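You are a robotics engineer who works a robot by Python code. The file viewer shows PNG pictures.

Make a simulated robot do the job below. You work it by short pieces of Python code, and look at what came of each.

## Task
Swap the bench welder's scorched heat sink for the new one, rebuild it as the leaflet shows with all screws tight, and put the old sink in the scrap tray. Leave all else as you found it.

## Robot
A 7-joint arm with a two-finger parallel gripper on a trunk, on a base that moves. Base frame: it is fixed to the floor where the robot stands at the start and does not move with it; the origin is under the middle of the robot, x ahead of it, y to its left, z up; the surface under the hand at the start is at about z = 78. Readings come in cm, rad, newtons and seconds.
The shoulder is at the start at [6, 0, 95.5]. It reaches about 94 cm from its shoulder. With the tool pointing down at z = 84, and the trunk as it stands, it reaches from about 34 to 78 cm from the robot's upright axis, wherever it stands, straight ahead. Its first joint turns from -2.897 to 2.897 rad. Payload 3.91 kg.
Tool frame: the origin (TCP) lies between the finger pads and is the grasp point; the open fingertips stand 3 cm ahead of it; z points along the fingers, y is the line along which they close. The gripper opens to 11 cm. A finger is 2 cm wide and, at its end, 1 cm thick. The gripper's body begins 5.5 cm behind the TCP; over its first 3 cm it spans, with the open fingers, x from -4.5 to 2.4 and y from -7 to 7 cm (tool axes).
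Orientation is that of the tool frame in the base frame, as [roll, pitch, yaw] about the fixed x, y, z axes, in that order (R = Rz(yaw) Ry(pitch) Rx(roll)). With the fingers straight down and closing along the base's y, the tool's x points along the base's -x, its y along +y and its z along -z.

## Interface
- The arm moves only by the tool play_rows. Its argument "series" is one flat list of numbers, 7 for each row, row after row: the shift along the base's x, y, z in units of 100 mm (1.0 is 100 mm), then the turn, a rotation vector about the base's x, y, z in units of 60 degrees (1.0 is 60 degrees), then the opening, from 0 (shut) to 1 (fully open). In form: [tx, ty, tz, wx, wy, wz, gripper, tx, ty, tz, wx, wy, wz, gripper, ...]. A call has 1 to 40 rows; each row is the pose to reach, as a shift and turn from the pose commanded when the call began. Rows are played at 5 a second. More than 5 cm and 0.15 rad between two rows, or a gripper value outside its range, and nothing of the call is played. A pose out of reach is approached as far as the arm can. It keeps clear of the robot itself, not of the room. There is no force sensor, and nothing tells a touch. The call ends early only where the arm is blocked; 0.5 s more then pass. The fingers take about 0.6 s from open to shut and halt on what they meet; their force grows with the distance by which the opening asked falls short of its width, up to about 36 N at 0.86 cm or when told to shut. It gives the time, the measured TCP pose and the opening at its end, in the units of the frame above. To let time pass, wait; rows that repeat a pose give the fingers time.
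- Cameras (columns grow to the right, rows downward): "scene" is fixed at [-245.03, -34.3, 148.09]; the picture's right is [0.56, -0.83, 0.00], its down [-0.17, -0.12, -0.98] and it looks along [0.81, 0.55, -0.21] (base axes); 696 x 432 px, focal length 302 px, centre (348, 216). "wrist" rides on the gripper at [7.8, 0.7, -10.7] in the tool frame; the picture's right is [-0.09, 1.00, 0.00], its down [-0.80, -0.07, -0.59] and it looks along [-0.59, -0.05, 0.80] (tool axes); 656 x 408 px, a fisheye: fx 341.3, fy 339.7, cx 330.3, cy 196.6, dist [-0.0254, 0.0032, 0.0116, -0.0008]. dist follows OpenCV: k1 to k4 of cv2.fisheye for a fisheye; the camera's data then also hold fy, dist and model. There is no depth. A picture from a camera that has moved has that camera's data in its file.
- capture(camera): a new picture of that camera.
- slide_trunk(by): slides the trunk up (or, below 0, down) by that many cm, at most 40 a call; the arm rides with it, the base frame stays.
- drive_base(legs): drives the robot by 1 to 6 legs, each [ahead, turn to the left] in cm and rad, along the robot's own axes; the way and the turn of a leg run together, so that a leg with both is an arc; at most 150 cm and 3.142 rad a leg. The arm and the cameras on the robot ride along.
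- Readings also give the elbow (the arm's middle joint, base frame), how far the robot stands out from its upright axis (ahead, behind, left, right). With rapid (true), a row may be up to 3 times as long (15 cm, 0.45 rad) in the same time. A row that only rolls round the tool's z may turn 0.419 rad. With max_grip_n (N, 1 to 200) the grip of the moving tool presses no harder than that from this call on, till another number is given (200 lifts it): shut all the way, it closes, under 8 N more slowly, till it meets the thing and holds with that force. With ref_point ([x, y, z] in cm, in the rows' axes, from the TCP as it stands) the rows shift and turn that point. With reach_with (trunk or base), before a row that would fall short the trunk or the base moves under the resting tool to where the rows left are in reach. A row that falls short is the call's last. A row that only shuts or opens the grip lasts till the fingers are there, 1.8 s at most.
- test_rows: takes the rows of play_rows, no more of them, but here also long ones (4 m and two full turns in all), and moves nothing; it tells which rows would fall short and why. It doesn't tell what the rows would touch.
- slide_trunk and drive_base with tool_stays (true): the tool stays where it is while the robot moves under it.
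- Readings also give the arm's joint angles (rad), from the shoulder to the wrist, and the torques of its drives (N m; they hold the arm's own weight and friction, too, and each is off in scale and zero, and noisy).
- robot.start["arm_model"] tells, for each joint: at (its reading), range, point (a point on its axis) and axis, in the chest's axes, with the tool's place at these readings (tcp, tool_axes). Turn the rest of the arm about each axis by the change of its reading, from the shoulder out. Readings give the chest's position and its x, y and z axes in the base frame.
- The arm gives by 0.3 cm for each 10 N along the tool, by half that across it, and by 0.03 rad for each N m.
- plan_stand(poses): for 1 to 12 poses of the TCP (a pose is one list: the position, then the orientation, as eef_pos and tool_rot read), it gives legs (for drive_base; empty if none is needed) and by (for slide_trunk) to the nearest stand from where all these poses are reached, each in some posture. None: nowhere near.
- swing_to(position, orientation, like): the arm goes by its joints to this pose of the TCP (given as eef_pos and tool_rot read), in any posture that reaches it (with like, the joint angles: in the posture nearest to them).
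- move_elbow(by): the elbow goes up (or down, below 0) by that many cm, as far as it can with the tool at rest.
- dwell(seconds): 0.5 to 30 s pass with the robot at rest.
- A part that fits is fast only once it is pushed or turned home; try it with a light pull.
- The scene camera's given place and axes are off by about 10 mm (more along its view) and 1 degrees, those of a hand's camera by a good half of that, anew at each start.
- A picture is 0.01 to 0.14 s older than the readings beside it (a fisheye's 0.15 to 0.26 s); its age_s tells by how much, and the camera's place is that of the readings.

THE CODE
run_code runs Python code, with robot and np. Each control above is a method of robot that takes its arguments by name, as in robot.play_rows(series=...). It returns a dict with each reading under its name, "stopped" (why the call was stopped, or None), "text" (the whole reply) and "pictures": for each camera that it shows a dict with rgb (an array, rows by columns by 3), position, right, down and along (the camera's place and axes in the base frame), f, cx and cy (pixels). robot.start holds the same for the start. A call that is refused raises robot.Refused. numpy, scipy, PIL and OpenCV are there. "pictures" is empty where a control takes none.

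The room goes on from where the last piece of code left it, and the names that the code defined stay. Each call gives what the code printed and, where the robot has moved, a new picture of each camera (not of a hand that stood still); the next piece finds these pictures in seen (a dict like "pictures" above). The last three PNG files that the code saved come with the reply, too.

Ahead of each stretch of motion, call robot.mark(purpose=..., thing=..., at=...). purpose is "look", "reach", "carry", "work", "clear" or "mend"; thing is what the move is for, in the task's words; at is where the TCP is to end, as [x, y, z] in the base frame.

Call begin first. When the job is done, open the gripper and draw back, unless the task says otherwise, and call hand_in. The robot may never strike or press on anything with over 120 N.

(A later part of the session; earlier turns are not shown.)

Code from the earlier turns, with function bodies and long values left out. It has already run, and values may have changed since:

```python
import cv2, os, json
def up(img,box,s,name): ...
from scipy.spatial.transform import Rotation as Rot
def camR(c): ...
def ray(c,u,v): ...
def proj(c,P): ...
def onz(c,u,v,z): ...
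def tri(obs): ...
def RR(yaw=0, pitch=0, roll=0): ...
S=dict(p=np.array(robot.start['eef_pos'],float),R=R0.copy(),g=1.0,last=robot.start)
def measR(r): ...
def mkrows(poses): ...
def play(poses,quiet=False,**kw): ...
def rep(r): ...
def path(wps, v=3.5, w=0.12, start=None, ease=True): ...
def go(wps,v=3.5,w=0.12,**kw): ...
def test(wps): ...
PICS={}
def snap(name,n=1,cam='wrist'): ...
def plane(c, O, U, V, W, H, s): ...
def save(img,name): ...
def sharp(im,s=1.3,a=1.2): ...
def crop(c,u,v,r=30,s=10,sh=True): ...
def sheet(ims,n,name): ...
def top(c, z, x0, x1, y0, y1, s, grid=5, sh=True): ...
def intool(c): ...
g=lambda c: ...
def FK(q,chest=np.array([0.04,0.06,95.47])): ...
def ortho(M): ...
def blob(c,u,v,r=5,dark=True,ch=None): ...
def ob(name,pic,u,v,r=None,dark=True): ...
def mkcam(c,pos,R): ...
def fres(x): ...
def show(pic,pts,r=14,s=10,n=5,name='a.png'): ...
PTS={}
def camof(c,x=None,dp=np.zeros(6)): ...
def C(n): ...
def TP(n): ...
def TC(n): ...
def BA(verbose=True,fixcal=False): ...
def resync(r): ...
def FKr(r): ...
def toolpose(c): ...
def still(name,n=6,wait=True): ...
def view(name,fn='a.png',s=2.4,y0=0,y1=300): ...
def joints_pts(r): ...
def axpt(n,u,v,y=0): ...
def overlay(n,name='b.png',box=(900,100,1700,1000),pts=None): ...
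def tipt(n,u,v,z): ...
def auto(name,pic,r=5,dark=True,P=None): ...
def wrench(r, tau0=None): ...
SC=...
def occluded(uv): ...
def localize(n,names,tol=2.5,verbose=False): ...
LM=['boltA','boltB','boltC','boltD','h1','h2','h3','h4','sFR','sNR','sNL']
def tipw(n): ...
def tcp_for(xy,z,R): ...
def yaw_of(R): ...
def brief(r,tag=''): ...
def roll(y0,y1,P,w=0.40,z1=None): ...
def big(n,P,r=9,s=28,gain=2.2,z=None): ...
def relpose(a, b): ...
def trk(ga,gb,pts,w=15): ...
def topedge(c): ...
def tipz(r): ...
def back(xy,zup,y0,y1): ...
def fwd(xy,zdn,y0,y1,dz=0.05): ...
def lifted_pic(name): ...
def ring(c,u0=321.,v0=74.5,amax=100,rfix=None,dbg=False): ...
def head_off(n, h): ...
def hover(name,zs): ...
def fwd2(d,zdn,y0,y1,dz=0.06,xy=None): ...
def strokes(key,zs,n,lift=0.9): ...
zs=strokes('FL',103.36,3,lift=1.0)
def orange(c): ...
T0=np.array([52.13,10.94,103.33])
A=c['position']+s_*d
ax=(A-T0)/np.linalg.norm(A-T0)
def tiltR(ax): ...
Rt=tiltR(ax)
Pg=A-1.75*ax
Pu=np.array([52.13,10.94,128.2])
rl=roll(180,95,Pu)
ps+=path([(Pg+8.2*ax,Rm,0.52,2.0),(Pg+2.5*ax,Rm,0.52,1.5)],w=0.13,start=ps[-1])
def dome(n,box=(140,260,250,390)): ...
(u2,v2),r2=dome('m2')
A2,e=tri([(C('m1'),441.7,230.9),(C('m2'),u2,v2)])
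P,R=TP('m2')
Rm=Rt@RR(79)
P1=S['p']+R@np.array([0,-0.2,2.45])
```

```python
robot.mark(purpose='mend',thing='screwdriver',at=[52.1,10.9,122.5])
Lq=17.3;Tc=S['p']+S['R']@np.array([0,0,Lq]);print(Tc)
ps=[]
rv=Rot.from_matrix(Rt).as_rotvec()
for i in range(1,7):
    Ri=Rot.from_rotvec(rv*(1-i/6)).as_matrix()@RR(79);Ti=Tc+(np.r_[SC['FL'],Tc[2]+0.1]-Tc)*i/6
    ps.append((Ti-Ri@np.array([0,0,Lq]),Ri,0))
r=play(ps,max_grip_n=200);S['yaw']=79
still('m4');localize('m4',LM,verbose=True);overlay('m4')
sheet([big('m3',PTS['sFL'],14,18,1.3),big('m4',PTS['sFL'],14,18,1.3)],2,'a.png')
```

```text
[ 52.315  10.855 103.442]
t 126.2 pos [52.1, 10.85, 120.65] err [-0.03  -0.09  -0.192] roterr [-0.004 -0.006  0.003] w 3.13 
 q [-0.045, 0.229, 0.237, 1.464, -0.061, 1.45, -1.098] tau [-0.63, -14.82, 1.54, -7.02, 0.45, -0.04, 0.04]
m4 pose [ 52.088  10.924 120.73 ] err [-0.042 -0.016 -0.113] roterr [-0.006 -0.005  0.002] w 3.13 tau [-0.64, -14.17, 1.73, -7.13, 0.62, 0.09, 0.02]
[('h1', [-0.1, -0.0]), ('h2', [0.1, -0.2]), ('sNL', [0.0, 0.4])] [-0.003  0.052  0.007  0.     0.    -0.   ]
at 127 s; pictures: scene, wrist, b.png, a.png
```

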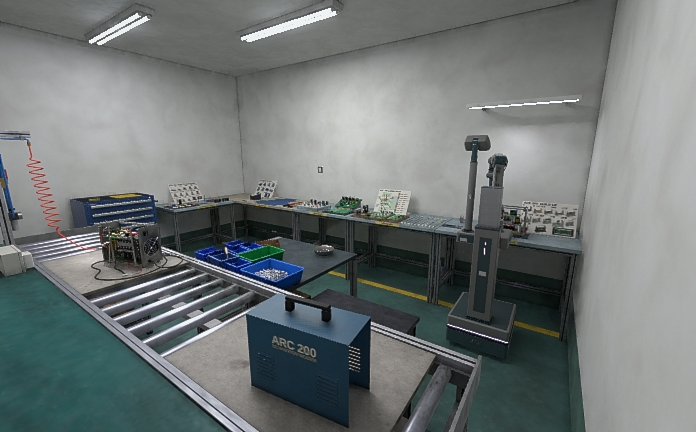

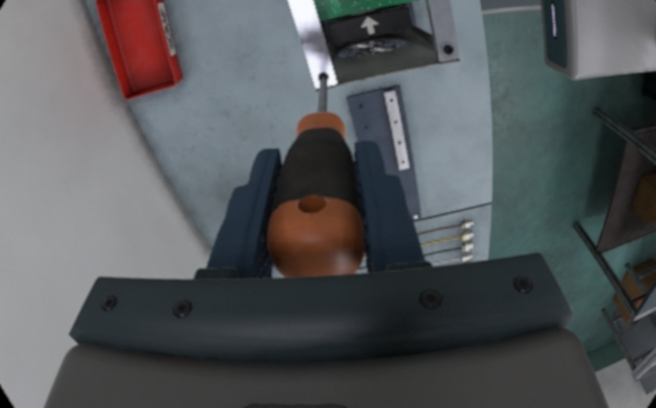

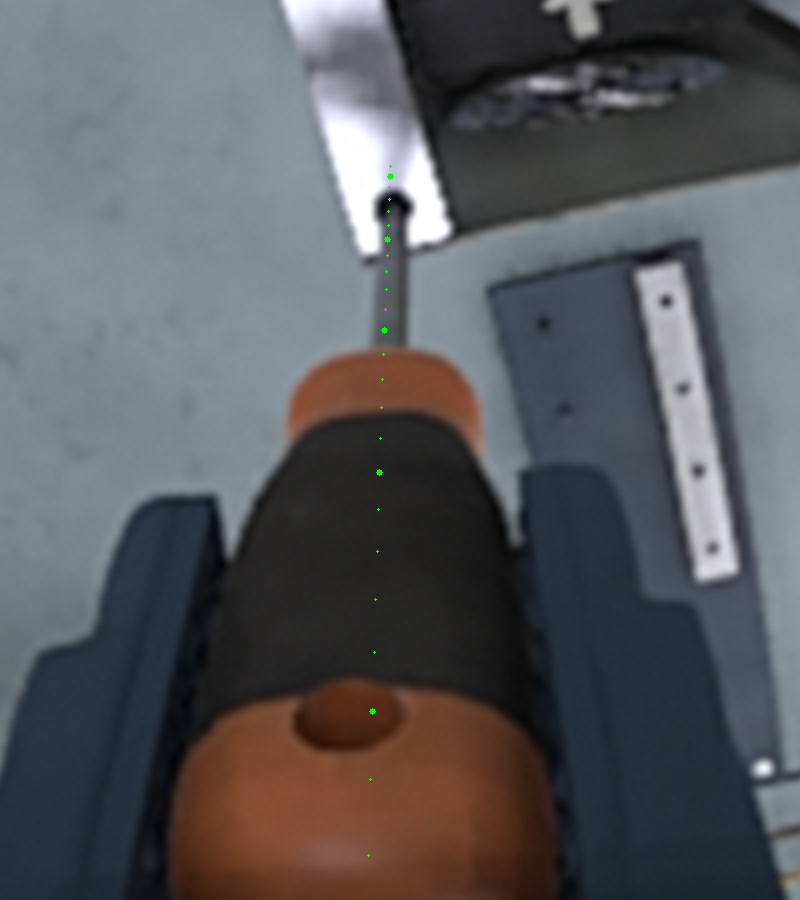

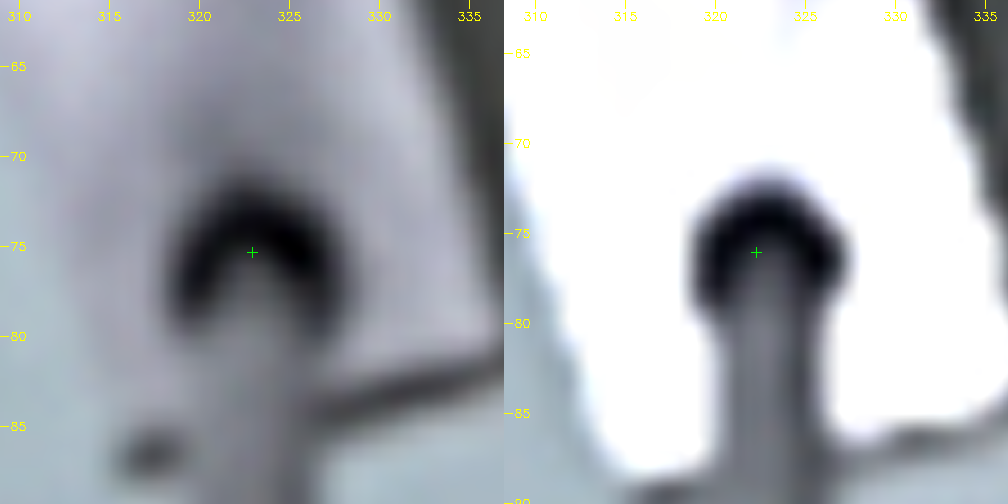

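```python
robot.mark(purpose='work',thing='far left screw',at=[52.1,10.9,122.8])
go([(S['p']+[0,0,2.0],None,0,0.5)])
still('m5');localize('m5',LM,verbose=True);overlay('m5')
sheet([big('m4',PTS['sFL'],14,18,1.0),big('m5',PTS['sFL'],14,18,1.0)],2,'a.png')
```

```text
t 127.8 pos [52.12, 11.01, 122.85] err [-0.01   0.07   0.008] roterr [ 0.002 -0.003  0.001] w 3.13 
 q [-0.044, 0.23, 0.237, 1.405, -0.052, 1.508, -1.103] tau [0.02, -14.78, 0.65, -7.63, -0.05, 0.12, -0.06]
m5 pose [ 52.085  10.984 122.835] err [-0.045  0.044 -0.008] roterr [ 0.002 -0.004  0.002] w 3.13 tau [0.06, -14.79, 0.9, -7.52, -0.01, 0.02, 0.0]
[('h1', [-0.1, -0.2]), ('h2', [0.2, -0.1]), ('h3', [0.1, -0.0]), ('sNL', [-0.1, 0.3])] [-0.009  0.023  0.    -0.     0.001  0.   ]
at 128 s; pictures: scene, wrist, b.png, a.png
```

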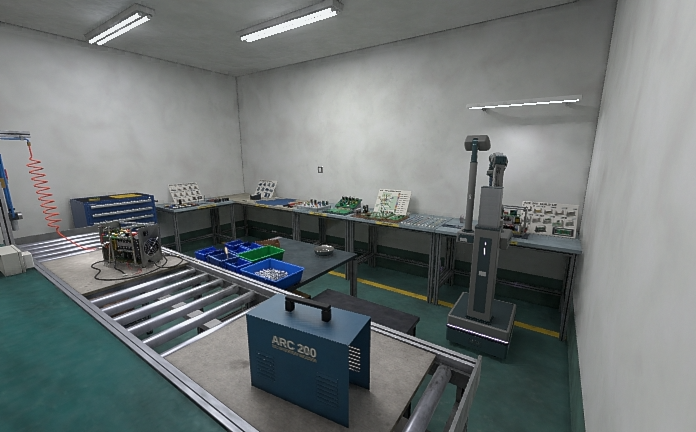

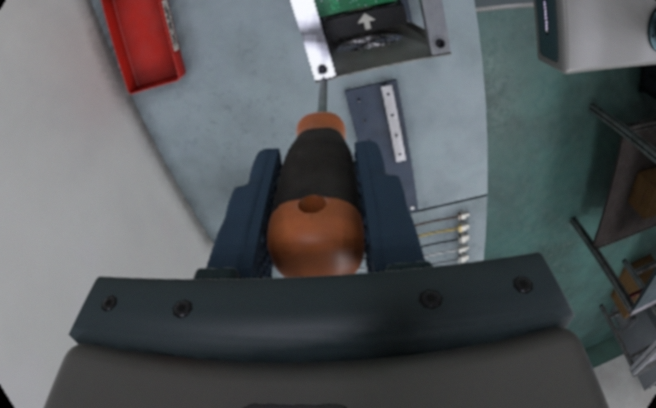

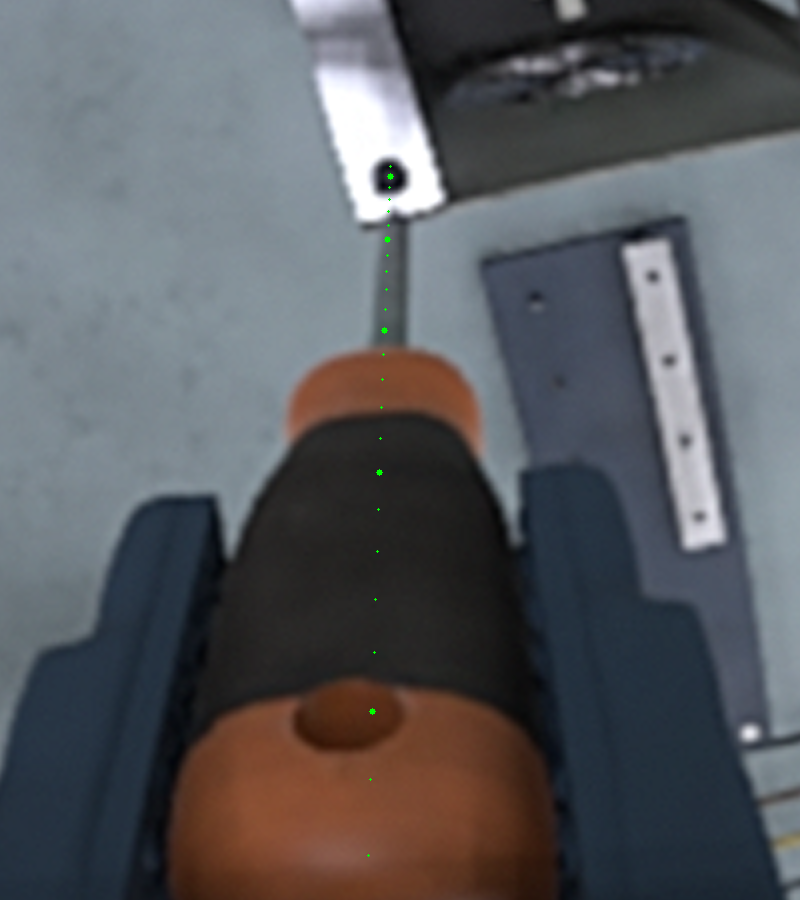

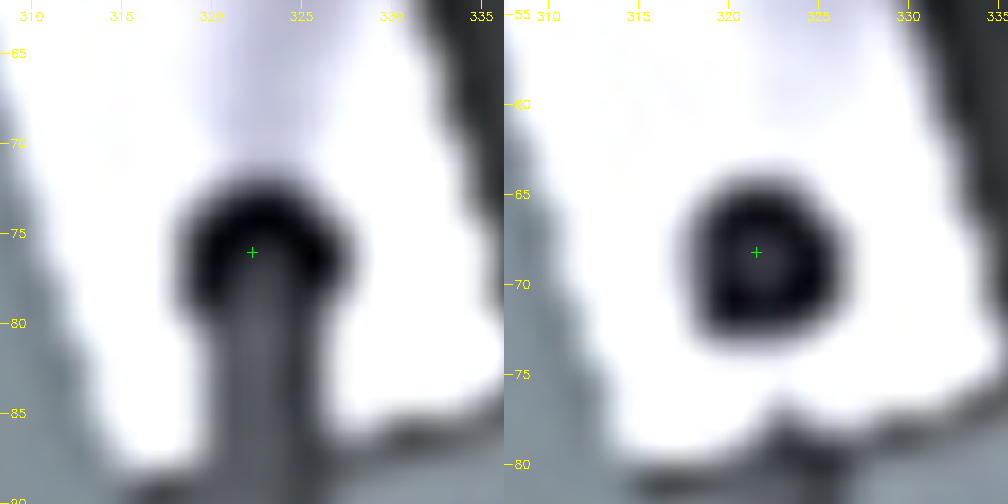

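```python
REF=np.array([323.0,76.8]);TIP=np.r_[tipt('m5',323.1,76.8,17.15)[:2],17.15];print(TIP)
d,uv,f=head_off('m5',2.3);print(d,uv,f)
robot.mark(purpose='work',thing='far left screw',at=[52.1,10.9,120.4])
P1=S['p']+np.r_[d,0];P1[2]=120.35
r=go([(P1+[0,0,0.7],None,0,0.9),(P1,None,0,0.35)],quiet=True);brief(r,'down')
y=79
for k in range(6):
    r=play(roll(y,y+12,P1,w=0.11),quiet=True);y+=12;brief(r,y)
    if r['stopped'] or abs(r['joint torques'][6])>0.25 or abs(r['gripper_width']-3.12)>0.05: break
S['yaw']=y
still('m6');overlay('m6')
```

```text
[ 0.004  0.112 17.15 ]
[ 0.082 -0.111] [321.992  69.002] [321.992  68.704   4.222   0.152 158.319]
down t 129.4 tip [ 52.277  10.773 103.513] dyaw 0.001 w 3.13 q7 -1.103 tau [0.09, -10.26, 0.94, -4.91, 0.24, -0.06, -0.02]
91 t 130.2 tip [ 52.235  10.825 103.517] dyaw -0.036 w 3.15 q7 -1.272 tau [-0.28, -11.24, 1.61, -4.97, -0.32, -0.34, -1.01]
m6 pose [ 52.201  10.786 120.7  ] err [-0.011 -0.043  0.35 ] roterr [ 0.004 -0.004 -0.036] w 3.13 tau [-0.72, -11.07, 1.52, -5.15, -0.36, -0.27, -1.01]
at 131 s; pictures: scene, wrist, b.png
```

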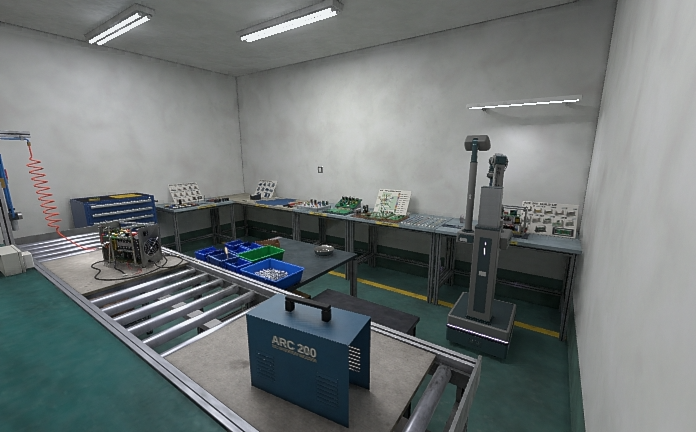

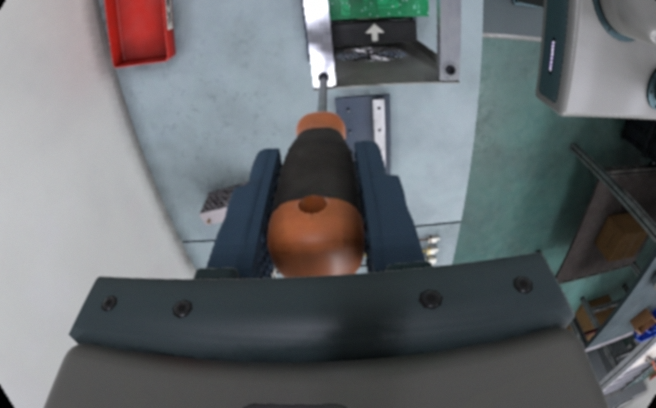

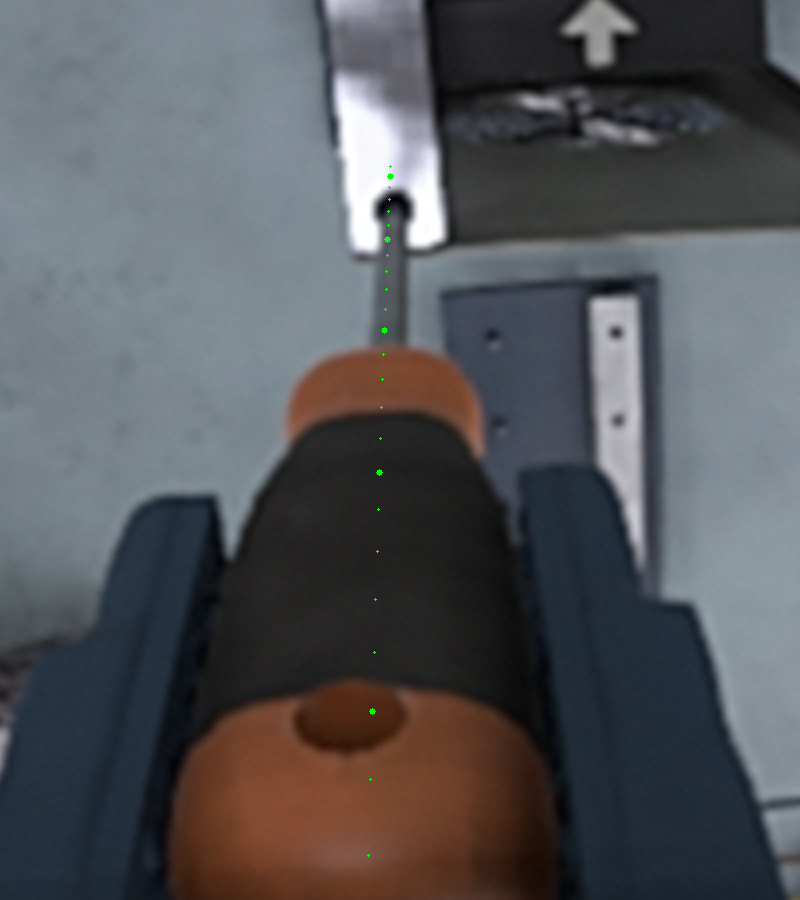

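```python
robot.mark(purpose='work',thing='far left screw',at=[52.1,10.9,122.5])
P1=S['p'].copy()
r=play([(P1+[0,0,0.12],RR(87.5),0),(P1+[0,0,0.25],RR(85),0)],quiet=True);brief(r,85)
r=play([(P1+[0,0,0.45],RR(85),0),(P1+[0,0,0.6],RR(85),0)],quiet=True);brief(r,'+0.6')
r=play([(P1+[0,0,0.8],RR(85),0),(P1+[0,0,1.0],RR(85),0)],quiet=True);brief(r,'+1.0')
r=go([(P1+[0,0,2.2],RR(85),0,0.5)],quiet=True);brief(r,'+2.2');S['yaw']=85
still('m7');localize('m7',LM,verbose=True);overlay('m7')
```

```text
85 t 131.4 tip [ 52.236  10.862 103.479] dyaw -0.001 w 3.13 q7 -1.204 tau [-0.2, -14.58, 0.86, -6.84, 0.02, -0.05, 0.01]
+0.6 t 132.0 tip [ 52.156  10.917 103.812] dyaw -0.002 w 3.13 q7 -1.204 tau [0.09, -14.79, 0.96, -7.78, 0.0, 0.14, 0.05]
+1.0 t 132.7 tip [ 52.233  10.795 104.179] dyaw -0.002 w 3.13 q7 -1.206 tau [0.32, -14.58, 0.93, -7.5, -0.03, 0.12, -0.06]
+2.2 t 133.6 tip [ 52.212  10.841 105.309] dyaw -0.001 w 3.13 q7 -1.204 tau [0.05, -14.21, 1.12, -7.42, -0.01, 0.06, 0.03]
m7 pose [ 52.169  10.856 122.423] err [-0.043  0.027 -0.127] roterr [ 0.003 -0.003 -0.002] w 3.13 tau [0.36, -15.03, 0.89, -7.29, 0.01, 0.02, 0.0]
[('h1', [-0.0, -0.1]), ('h2', [-0.1, -0.3]), ('sNL', [0.2, 0.5])] [-0.024  0.045  0.013 -0.     0.001 -0.001]
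at 134 s; pictures: scene, wrist, b.png
```

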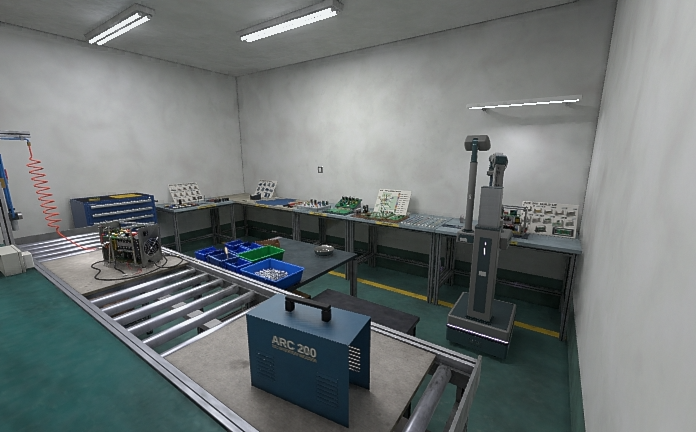

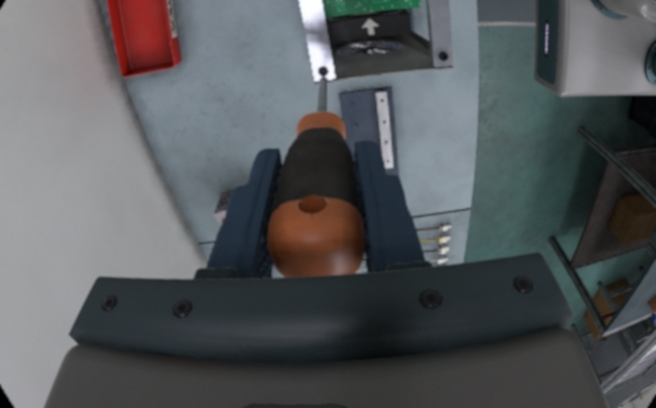

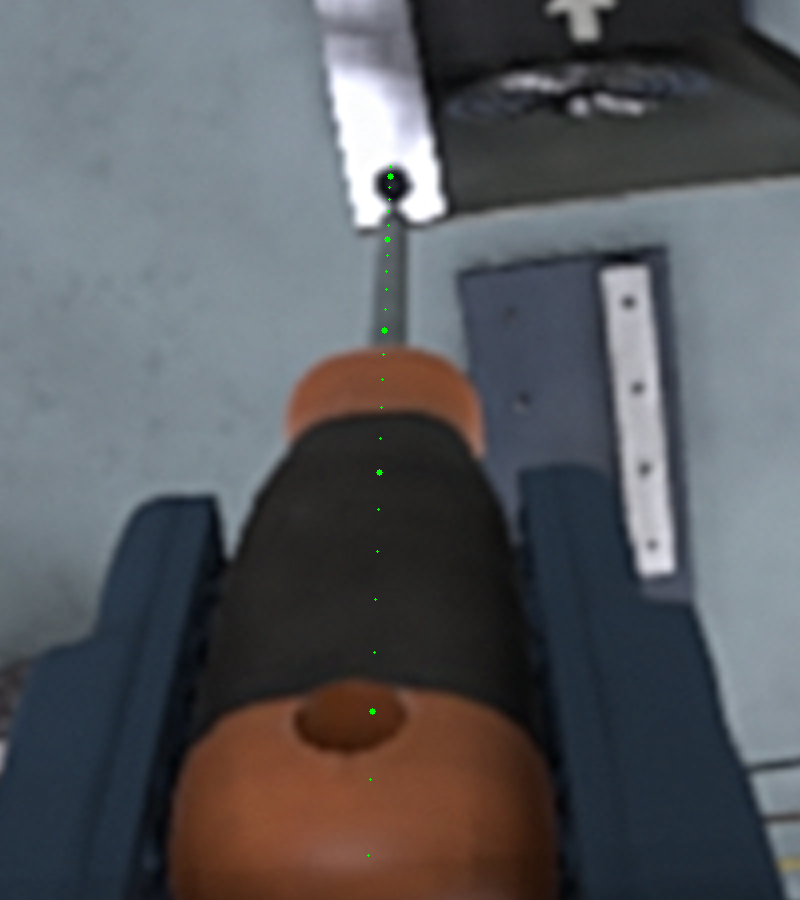

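```python
def holepix(c):
    im=c['rgb'].astype(float)[185:225,290:335];R_=im[...,0];o=(im[...,0]-im[...,2])/(im.sum(2)+10)
    m=((R_<0.72*np.median(R_[-8:]))&(o>0.2));yy,xx=np.nonzero(m)
    return np.array([xx.mean()+290,yy.mean()+185,m.sum()]) if m.sum()>30 else np.array([0,0,0.])
print([holepix(PICS[n]) for n in('h1','h8','m4','m5','m6','m7')])
class Halt(Exception): pass
def chk(r):
    if r['stopped']: raise Halt('stopped')
    if not 3.05<r['gripper_width']<3.22: raise Halt('opening %s'%r['gripper_width'])
    return r
def goto_screw(key,zs,y1,h=1.2,zc=106.0):
    xy=SC[key];y0=S['yaw'];R=RR(y1);P1=tcp_for(xy,zs+h,R);P0=S['p'].copy()
    n=int(np.ceil(max(abs(np.radians(y1-y0))/0.145,np.linalg.norm(P1-P0)/3.0)))
    ps=[]
    if abs(y1-y0)>120:   # wind most of it back in place, which is faster
        ym=y1+np.sign(y0-y1)*min(abs(y1-y0),np.degrees(0.145*max(4,np.linalg.norm(P1-P0)/3.0)))
        ps=roll(y0,ym,P0,z1=zc+TIP[2]);P0=ps[-1][0];y0=ym
    n=int(np.ceil(max(abs(np.radians(y1-y0))/0.145,np.linalg.norm(P1-P0)/3.0,3)))
    Pm=P1.copy();Pm[2]=max(zc+TIP[2]-1,P1[2])
    for i in range(1,n+1): ps.append((P0+(Pm-P0)*i/n,RR(y0+(y1-y0)*i/n),0))
    ps+=path([(P1,R,0,0.6)],start=ps[-1])
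    r=chk(play(ps,quiet=True));S['yaw']=y1;return r
HOV=[]
def centre(zs,tag):
    d,uv,f,h=hover('u',zs);HOV.append(crop(PICS['u'],322,74,14,10));hp=holepix(PICS['u'])
    print(tag,'h %.2f'%h,'uv',uv,'d',d,'fit',f[2:],'hole',hp)
    if np.linalg.norm(d)>0.45 or f[3]>0.35: raise Halt('head not where expected')
    return d
def seatcheck(r,zs,tag):
    c=lifted_pic('e');f=ring(c,REF[0],REF[1]);z=tipz(r)[2]
    print('   ',tag,'z %.2f'%z,'ring',np.round([f[0],f[1]-f[2]+4.9],1),'tau7',r['joint torques'][6],'w',r['gripper_width'],'t',r['clock'])
    return abs(f[0]-REF[0])<1.5 and abs(f[1]-f[2]+4.9-REF[1])<1.5 and z<zs+0.27
robot.mark(purpose='reach',thing='near left screw',at=[41.14,11.02,121.4])
goto_screw('NL',103.02,-150)
d=centre(103.02,'NL0');PICS['nl0']=PICS['u'];overlay('nl0');print(S['last']['joint angles'])
```

```text
[array([310.632, 197.436, 399.   ]), array([310.715, 197.303, 390.   ]), array([311.368, 203.6  , 400.   ]), array([311.278, 203.584, 399.   ]), array([311.944, 203.779, 411.   ]), array([311.995, 203.762, 411.   ])]
NL0 h 1.16 uv [324.258  75.72 ] d [-0.164 -0.185] fit [ 4.916  0.075 58.198] hole [311.977 204.035 398.   ]
[-0.445, -0.052, -0.131, 1.78, -0.005, 1.412, 2.932]
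at 138 s; pictures: scene, wrist, b.png
```

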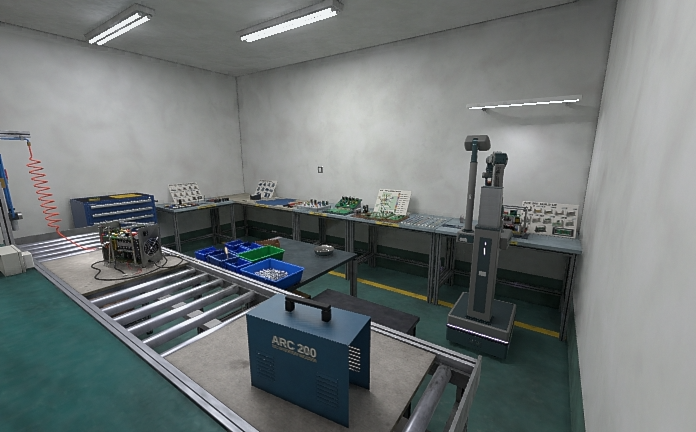

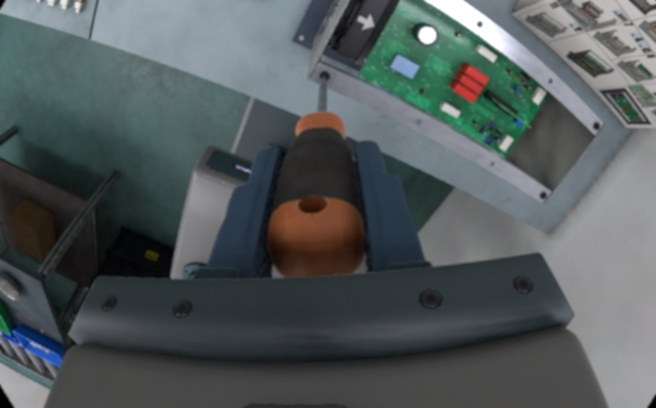

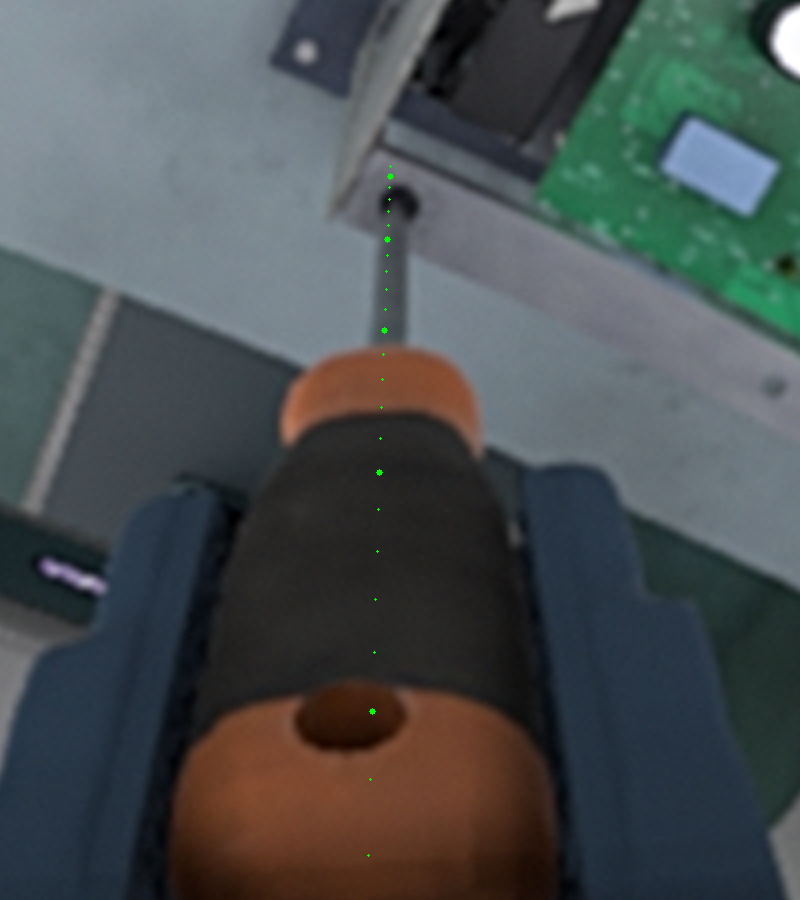

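```python
localize('nl0',LM,verbose=True);print(tipw('nl0')[:2]+d)
robot.mark(purpose='work',thing='near left screw',at=[41.14,11.02,120.1])
P0=S['p']+np.r_[d,0];P1=P0.copy();P1[2]=102.8+TIP[2]
r=chk(go([((P0+P1)/2+[0,0,0.1],None,0,1.0),(P1,None,0,0.4)],quiet=True));brief(r,'down')
T1=P1+S['R']@TIP
y=-150;seen_t=0
for k in range(18):
    st=7.0 if not seen_t else 4.0
    y+=st;r=chk(play([(T1-RR(y)@TIP,RR(y),0)],quiet=True));S['yaw']=y;t7=r['joint torques'][6]
    print(y,np.round(tipz(r),2),t7,r['gripper_width'])
    if t7<-0.13: seen_t+=1
    elif seen_t: break
    if t7<-1.4: break
```

```text
[('boltD', [0.3, -0.0]), ('sFR', [0.0, -0.0]), ('sNR', [-0.2, -0.1])] [ 0.012 -0.004 -0.023 -0.    -0.001 -0.   ]
[41.179 10.983]
down t 139.0 tip [ 41.115  11.006 103.123] dyaw 0.002 w 3.13 q7 2.922 tau [1.08, -4.44, -0.4, -2.43, -0.48, 0.3, -0.05]
-143.0 [ 41.13  11.01 103.14] 0.04 3.13
-136.0 [ 41.14  11.   103.11] -0.02 3.13
-129.0 [ 41.15  11.03 103.13] -0.03 3.13
-122.0 [ 41.09  11.01 103.15] -0.02 3.13
-115.0 [ 41.08  11.   103.14] -0.02 3.13
-108.0 [ 41.09  10.95 103.18] -0.03 3.13
-101.0 [ 41.1   10.92 103.18] -0.02 3.13
-94.0 [ 40.99  10.98 103.07] 0.02 3.13
-87.0 [ 41.05  10.98 103.08] -0.03 3.13
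-80.0 [ 41.01  10.94 103.08] -0.04 3.13
-73.0 [ 41.07  10.88 103.05] -0.04 3.13
-66.0 [ 41.08  10.89 103.08] -0.03 3.13
-59.0 [ 41.13  10.92 103.08] -0.04 3.13
-52.0 [ 41.12  10.9  103.08] -0.03 3.13
-45.0 [ 41.07  10.84 103.07] -0.02 3.13
-38.0 [ 41.19  10.92 103.12] 0.06 3.13
-31.0 [ 41.09  10.9  103.15] -0.06 3.13
-24.0 [ 41.03  10.92 103.13] 0.02 3.13
at 151 s; pictures: scene, wrist
```

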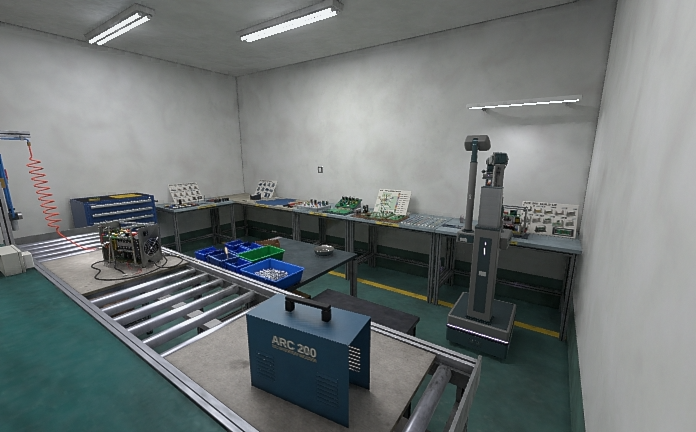

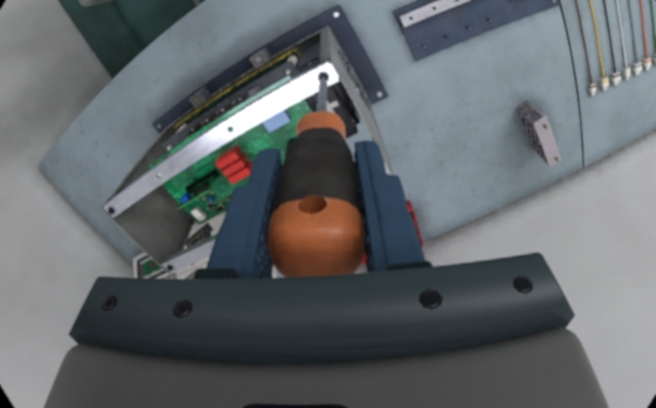

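```python
SC['NL']=np.array([41.13,10.97])
def turn(xy,z0,y0,y1,z1=None,w=0.40):
    # roll about the screw's axis; z0, z1 are tip heights
    return roll(y0,y1,np.r_[xy,z0+TIP[2]],w=w,z1=None if z1 is None else z1+TIP[2])
def stroke(key,zs,y0,y1,tag,dzt=0.085,pre=0.2):
    xy=SC[key]
    chk(back(xy,zs+0.9,S['yaw'],y0))
    d=centre(zs,tag)
    r=chk(fwd2(d,zs-pre,y0,y1,dz=dzt*(y1-y0)/360,xy=xy))
    return r,seatcheck(r,zs+dzt*(y1-y0)/360,tag)
r=chk(play(turn(SC['NL'],102.86,S['yaw'],180,102.92),quiet=True));S['yaw']=180;seatcheck(r,103.13,'s1')
HOV=[];zs=103.13
for k in range(2,6):
    r,ok=stroke('NL',zs,-97,180,'s%d'%k)
    if not ok: print('not seated');break
    zs+=0.065
sheet(HOV,4,'a.png')
```

```text
Traceback (most recent call last):
  File "code56", line 12, in <module>
    r=chk(play(turn(SC['NL'],102.86,S['yaw'],180,102.92),quiet=True));S['yaw']=180;seatcheck(r,103.13,'s1')
          ~~~~^^^^^^^^^^^^^^^^^^^^^^^^^^^^^^^^^^^^^^^^^^^^^^^^^^^^^^
  File "code3", line 19, in play
    r=robot.play_rows(series=mkrows(ch),**kw)
Refused: row 1 steps farther than a row can; nothing moved
at 151 s; pictures: scene, wrist
```

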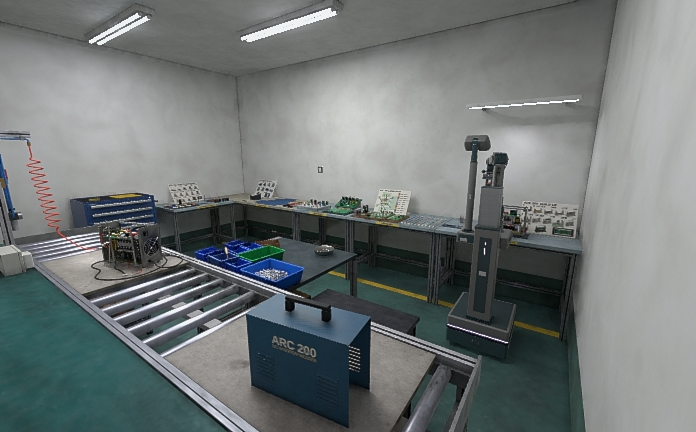

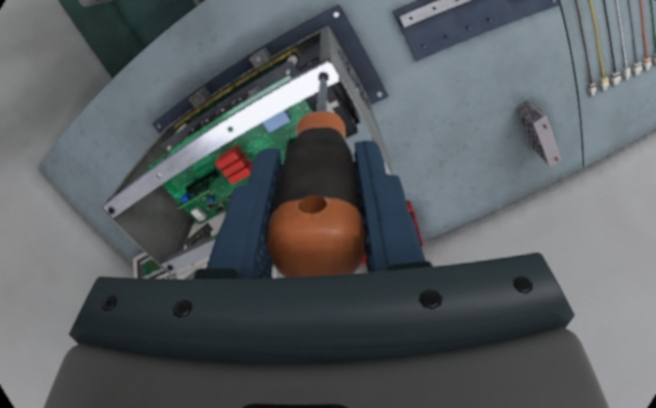

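```python
def sanitize(poses,lim=0.06):
    out=[];P0,Ra=S['p'],S['R']
    for P,R,g_ in poses:
        P=np.array(P,float);a=np.linalg.norm(Rot.from_matrix(R@Ra.T).as_rotvec());dd=np.linalg.norm(P-P0)
        if a>0.149 and dd>lim: P=P0+(P-P0)*lim/dd
        out.append((P,R,g_));P0,Ra=P,R
    return out
def turn(xy,z0,y0,y1,z1=None,w=0.40):
    n=int(np.ceil(abs(np.radians(y1-y0))/w));z1=z0 if z1 is None else z1
    return [(tcp_for(xy,z0+(z1-z0)*i/n,RR(y0+(y1-y0)*i/n)),RR(y0+(y1-y0)*i/n),0) for i in range(1,n+1)]
def back(xy,zup,y0,y1):
    ps=path([(tcp_for(xy,zup,RR(y0)),None,0,0.6)])+turn(xy,zup,y0,y1)
    r=play(sanitize(ps),quiet=True);S['yaw']=y1;return r
def fwd2(d,zdn,y0,y1,dz=0.06,xy=None):
    P0=S['p']+np.r_[d,0];P1=P0.copy();P1[2]=zdn+TIP[2];R=RR(y0);sg=np.sign(y1-y0)
    ps=path([((P0+P1)/2+[0,0,0.1],R,0,1.0),(P1,None,0,0.4)]);t1=(P1+R@TIP)[:2]
    ps+=turn(t1,zdn,y0,y0+sg*16,w=0.145)
    if abs(y1-y0)>16: ps+=turn(xy,zdn,y0+sg*16,y1,zdn+dz)
    r=play(sanitize(ps),quiet=True);S['yaw']=y1;return r
r=chk(play(sanitize(turn(SC['NL'],102.86,S['yaw'],180,102.92)),quiet=True));S['yaw']=180;seatcheck(r,103.13,'s1')
HOV=[];zs=103.13
for k in range(2,6):
    r,ok=stroke('NL',zs,-97,180,'s%d'%k)
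    if not ok: print('not seated');break
    zs+=0.065
sheet(HOV,4,'a.png')
```

```text
s1 z 103.09 ring [322.9  76.7] tau7 -0.03 w 3.13 t 153.1
s2 h 0.90 uv [324.186  73.088] d [0.105 0.061] fit [ 4.807  0.071 91.424] hole [311.309 204.05  382.   ]
    s2 z 103.23 ring [322.8  76.9] tau7 -0.08 w 3.13 t 160.9
s3 h 0.89 uv [324.126  72.834] d [0.107 0.088] fit [ 4.717  0.064 84.068] hole [311.51  204.013 390.   ]
    s3 z 103.20 ring [322.9  76.8] tau7 -0.04 w 3.13 t 168.7
s4 h 0.89 uv [323.167  74.07 ] d [ 0.003 -0.006] fit [ 4.745  0.08  81.976] hole [311.185 204.131 383.   ]
    s4 z 103.34 ring [322.6  77. ] tau7 0.02 w 3.13 t 176.6
s5 h 0.93 uv [323.233  73.058] d [0.031 0.069] fit [ 4.747  0.082 91.341] hole [311.499 204.135 393.   ]
    s5 z 103.37 ring [322.6  76.8] tau7 -0.08 w 3.13 t 184.3
at 184 s; pictures: scene, wrist, a.png
```

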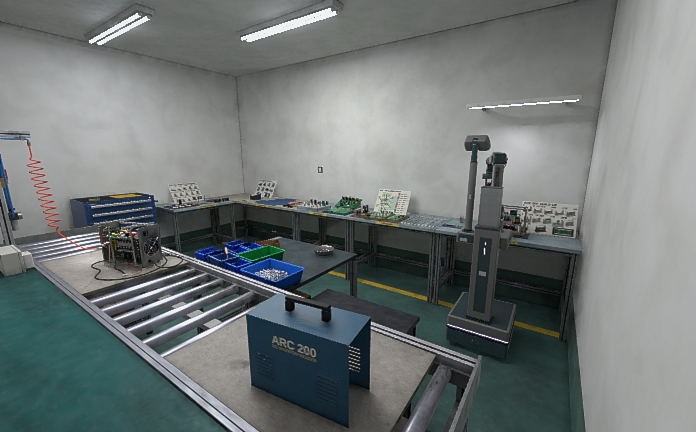

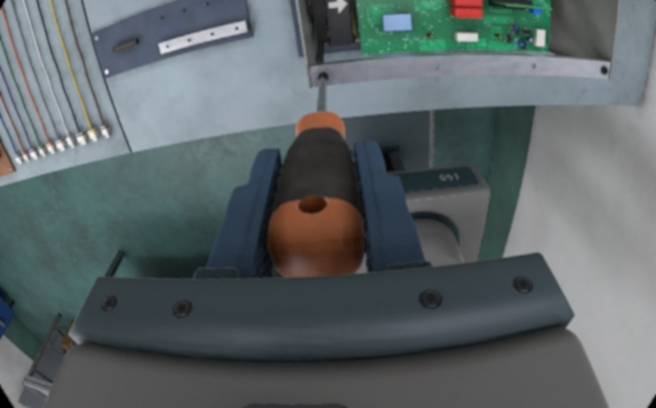

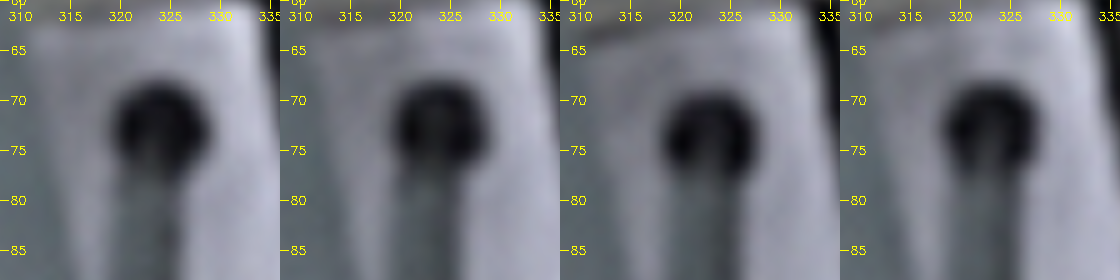

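```python
def feel(key,zs,yend,step,lim=0.25,pre=0.2):
    # short turns, till torque builds up
    sg=np.sign(yend-S['yaw'])
    while (yend-S['yaw'])*sg>0.1:
        y=S['yaw']+sg*min(step,abs(yend-S['yaw']))
        r=play(sanitize(turn(SC[key],zs-pre,S['yaw'],y)),quiet=True);S['yaw']=y;t7=r['joint torques'][6]
        print('     ',y,np.round(tipz(r),2),t7,r['gripper_width'],'dyaw %.3f'%Rot.from_matrix(measR(r)@S['R'].T).as_rotvec()[2])
        if abs(t7)>lim: return t7
        chk(r)
    return 0
def ease(key,zs,deg):
    y=S['yaw']+deg;r=play(turn(SC[key],zs-0.1,S['yaw'],y,zs,w=0.14),quiet=True);S['yaw']=y;print('   eased',r['joint torques'][6],r['gripper_width']);return r
HOV=[];zs=103.39
r,ok=stroke('NL',zs,-97,95,'s6')
t=r['joint torques'][6] if abs(r['joint torques'][6])>0.25 else feel('NL',zs+0.05,180,45)
if not t and ok:
    zs=103.45
    r,ok=stroke('NL',zs,-97,-60,'s7')
    t=feel('NL',zs+0.02,180,22)
print('stop',t,S['yaw'])
still('nl1');overlay('nl1');print(holepix(PICS['nl1']))
```

```text
s6 h 0.90 uv [323.969  73.112] d [0.091 0.061] fit [ 4.8    0.065 86.408] hole [311.359 204.094 393.   ]
    s6 z 103.54 ring [322.4  76.9] tau7 0.06 w 3.13 t 191.3
      140 [ 41.06  11.01 103.53] 0.02 3.13 dyaw 0.006
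      180 [ 41.08  11.09 103.45] -0.01 3.13 dyaw 0.002
s7 h 1.00 uv [323.139  73.877] d [ 0.001 -0.016] fit [ 4.782  0.064 82.317] hole [311.132 204.127 385.   ]
    s7 z 103.46 ring [322.6  76.9] tau7 -0.03 w 3.13 t 198.5
      -38 [ 41.14  11.03 103.46] -0.06 3.13 dyaw 0.002
      -16 [ 41.05  11.06 103.44] 0.01 3.13 dyaw 0.004
      6 [ 41.08  11.06 103.46] 0.0 3.13 dyaw 0.001
      28 [ 41.07  11.02 103.47] 0.07 3.13 dyaw 0.006
      50 [ 41.04  10.99 103.49] -0.04 3.13 dyaw 0.005
      72 [ 41.06  11.01 103.5 ] -0.04 3.13 dyaw -0.003
      94 [ 41.15  10.92 103.47] 0.0 3.13 dyaw 0.003
      116 [ 41.17  10.93 103.48] -0.03 3.13 dyaw -0.003
      138 [ 41.09  10.99 103.49] 0.0 3.13 dyaw 0.001
      160 [ 41.12  10.97 103.48] -0.05 3.13 dyaw 0.005
      180 [ 41.07  10.99 103.57] -0.05 3.13 dyaw 0.000
stop 0 180
nl1 pose [ 40.996  11.056 120.678] err [-0.13  -0.026  0.258] roterr [ 0.001 -0.004  0.001] w 3.13 tau [-0.16, -6.92, 0.24, -5.25, -0.06, -0.04, -0.01]
[311.919 204.499 381.   ]
at 207 s; pictures: scene, wrist, b.png
```

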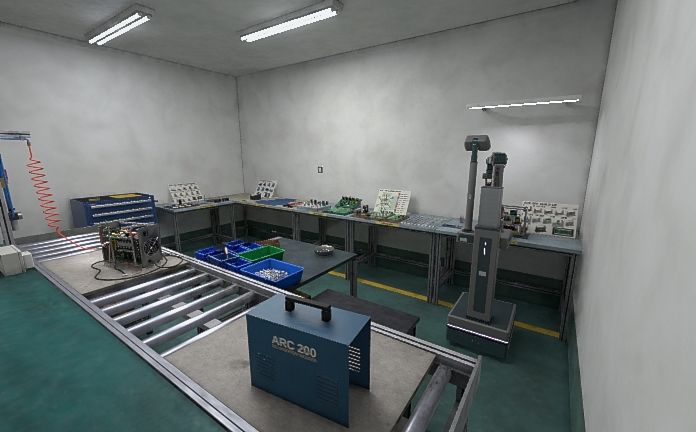

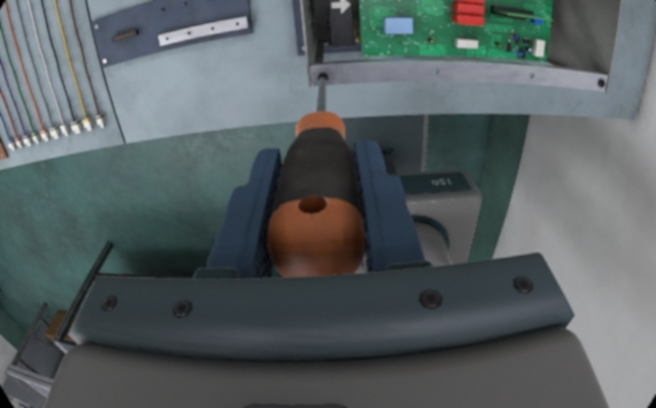

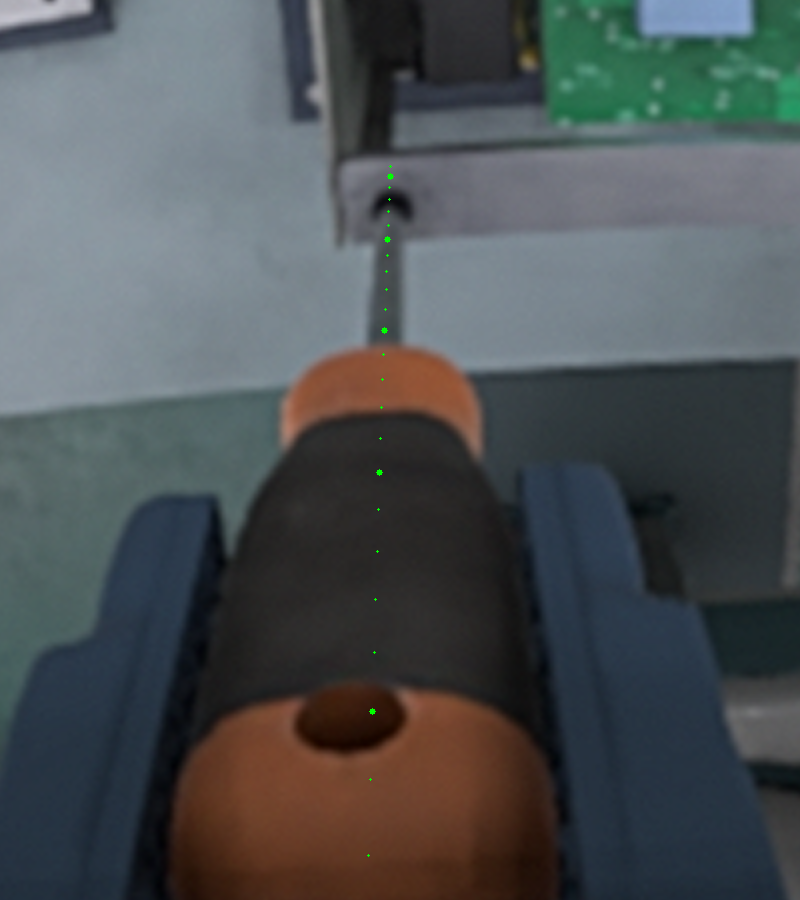

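```python
zs=103.5
r,ok=stroke('NL',zs,-97,-70,'s8')
t=r['joint torques'][6] if abs(r['joint torques'][6])>0.25 else feel('NL',zs+0.02,180,23)
print('stop',t,S['yaw'])
still('nl2');overlay('nl2');print(holepix(PICS['nl2']))
```

```text
s8 h 0.93 uv [322.103  72.763] d [-0.059  0.117] fit [ 4.788  0.076 82.858] hole [311.246 204.142 386.   ]
    s8 z 103.47 ring [322.7  77. ] tau7 0.02 w 3.13 t 212.1
      -47 [ 41.09  11.   103.48] -0.01 3.13 dyaw 0.002
      -24 [ 41.06  10.9  103.49] -0.02 3.13 dyaw 0.000
      -1 [ 41.07  10.95 103.5 ] 0.01 3.13 dyaw -0.000
      22 [ 41.21  10.96 103.47] 0.01 3.13 dyaw -0.002
      45 [ 41.19  10.91 103.48] 0.0 3.13 dyaw -0.003
      68 [ 41.16  11.03 103.51] -0.05 3.13 dyaw -0.000
      91 [ 41.17  10.98 103.48] 0.04 3.13 dyaw 0.001
      114 [ 41.19  10.95 103.51] 0.01 3.13 dyaw 0.004
      137 [ 41.07  11.07 103.5 ] -0.02 3.13 dyaw -0.002
      160 [ 41.09  11.01 103.49] -0.04 3.13 dyaw 0.003
      180 [ 41.11  11.07 103.51] -0.07 3.13 dyaw 0.006
stop 0 180
nl2 pose [ 41.004  11.062 120.647] err [-0.122 -0.02   0.177] roterr [ 0.003 -0.004  0.005] w 3.13 tau [0.11, -7.7, 0.17, -6.23, -0.02, 0.03, 0.0]
[311.886 204.631 377.   ]
at 220 s; pictures: scene, wrist, b.png
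```

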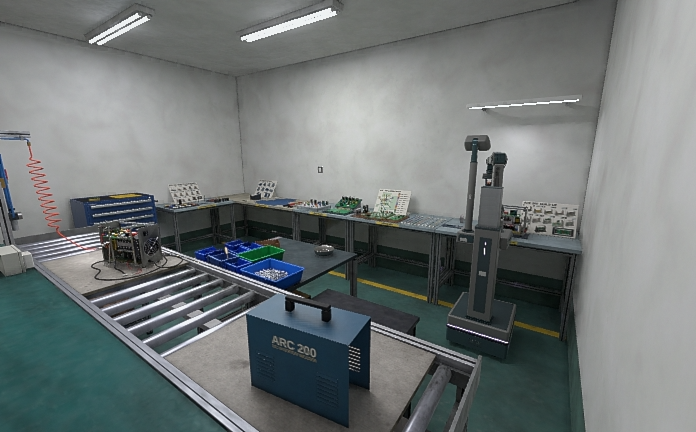

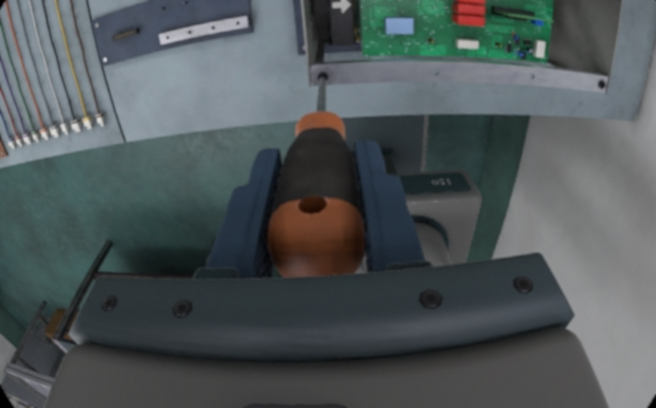

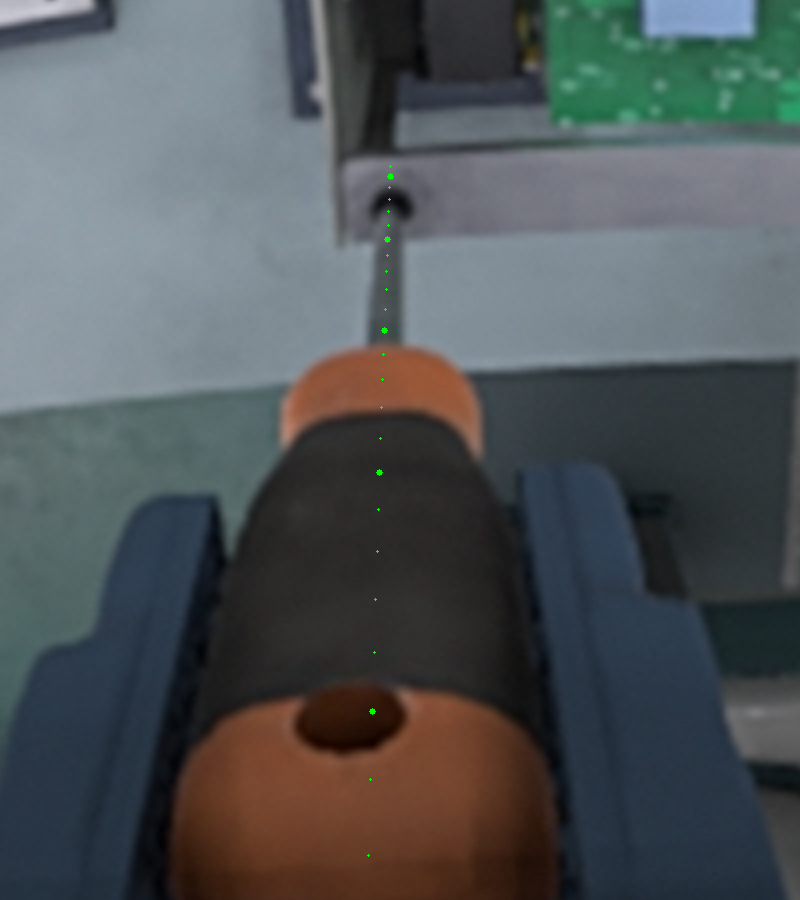

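```python
def goto_screw(key,zs,y1,h=0.95,zc=105.3,v=3.2):
    xy=SC[key];y0=S['yaw'];R=RR(y1);P1=tcp_for(xy,zs+h,R)
    P0=S['p'].copy();P0[2]=zc+TIP[2]
    ps=path([(P0,None,0,0.7)])
    n=int(np.ceil(max(np.linalg.norm(P1[:2]-P0[:2])/v,3)))
    if abs(y1-y0)>np.degrees(0.145*n):
        ym=y1+np.sign(y0-y1)*np.degrees(0.145*n);ps+=roll(y0,ym,P0);y0=ym
    Pm=P1.copy();Pm[2]=zc+TIP[2]-0.3
    for i in range(1,n+1):
        s_=i/n;s2=0.5*s_+0.5*(3*s_**2-2*s_**3);ps.append((P0+(Pm-P0)*s2,RR(y0+(y1-y0)*s_),0))
    ps+=path([(P1,R,0,0.6)],start=ps[-1])
    r=chk(play(sanitize(ps),quiet=True));S['yaw']=y1;return r
def unscrew(key,ya,yb,k0=1,k1=6,z0=103.05):
    for k in range(k0,k1+1):
        zs=z0+0.062*(k-1)
        if k==1:
            d=centre(zs,'s1');r=chk(fwd2(d,zs-0.2,ya,yb,dz=0.062,xy=SC[key]));ok=seatcheck(r,zs+0.062,'s1')
        else: r,ok=stroke(key,zs,ya,yb,'s%d'%k,dzt=0.08)
        if not ok or abs(r['joint torques'][6])>0.25: raise Halt('not seated or torque')
HOV=[]
robot.mark(purpose='reach',thing='near right screw',at=[41.0,-18.4,121.2])
goto_screw('NR',103.03,-187);print(S['last']['joint angles'])
robot.mark(purpose='work',thing='near right screw',at=[41.0,-18.4,120.2])
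try: unscrew('NR',-187,90,1,3,103.03)
finally: sheet(HOV,4,'a.png')
```

```text
[0.325, 0.01, -0.161, 1.716, 0.005, 1.414, 2.777]
s1 h 1.08 uv [324.035  73.042] d [ 0.025 -0.086] fit [ 4.868  0.056 64.618] hole [311.89  204.551 383.   ]
    s1 z 103.17 ring [322.4  76.9] tau7 -0.03 w 3.13 t 230.7
s2 h 1.04 uv [323.307  74.419] d [-0.076 -0.004] fit [ 4.749  0.122 61.396] hole [311.778 204.513 388.   ]
    s2 z 103.27 ring [322.6  76.9] tau7 0.01 w 3.13 t 238.5
s3 h 0.94 uv [322.92   73.016] d [ 0.077 -0.002] fit [ 4.811  0.057 58.761] hole [311.74  204.526 384.   ]
    s3 z 103.29 ring [322.4  76.9] tau7 -0.08 w 3.13 t 246.2
at 246 s; pictures: scene, wrist, a.png
```

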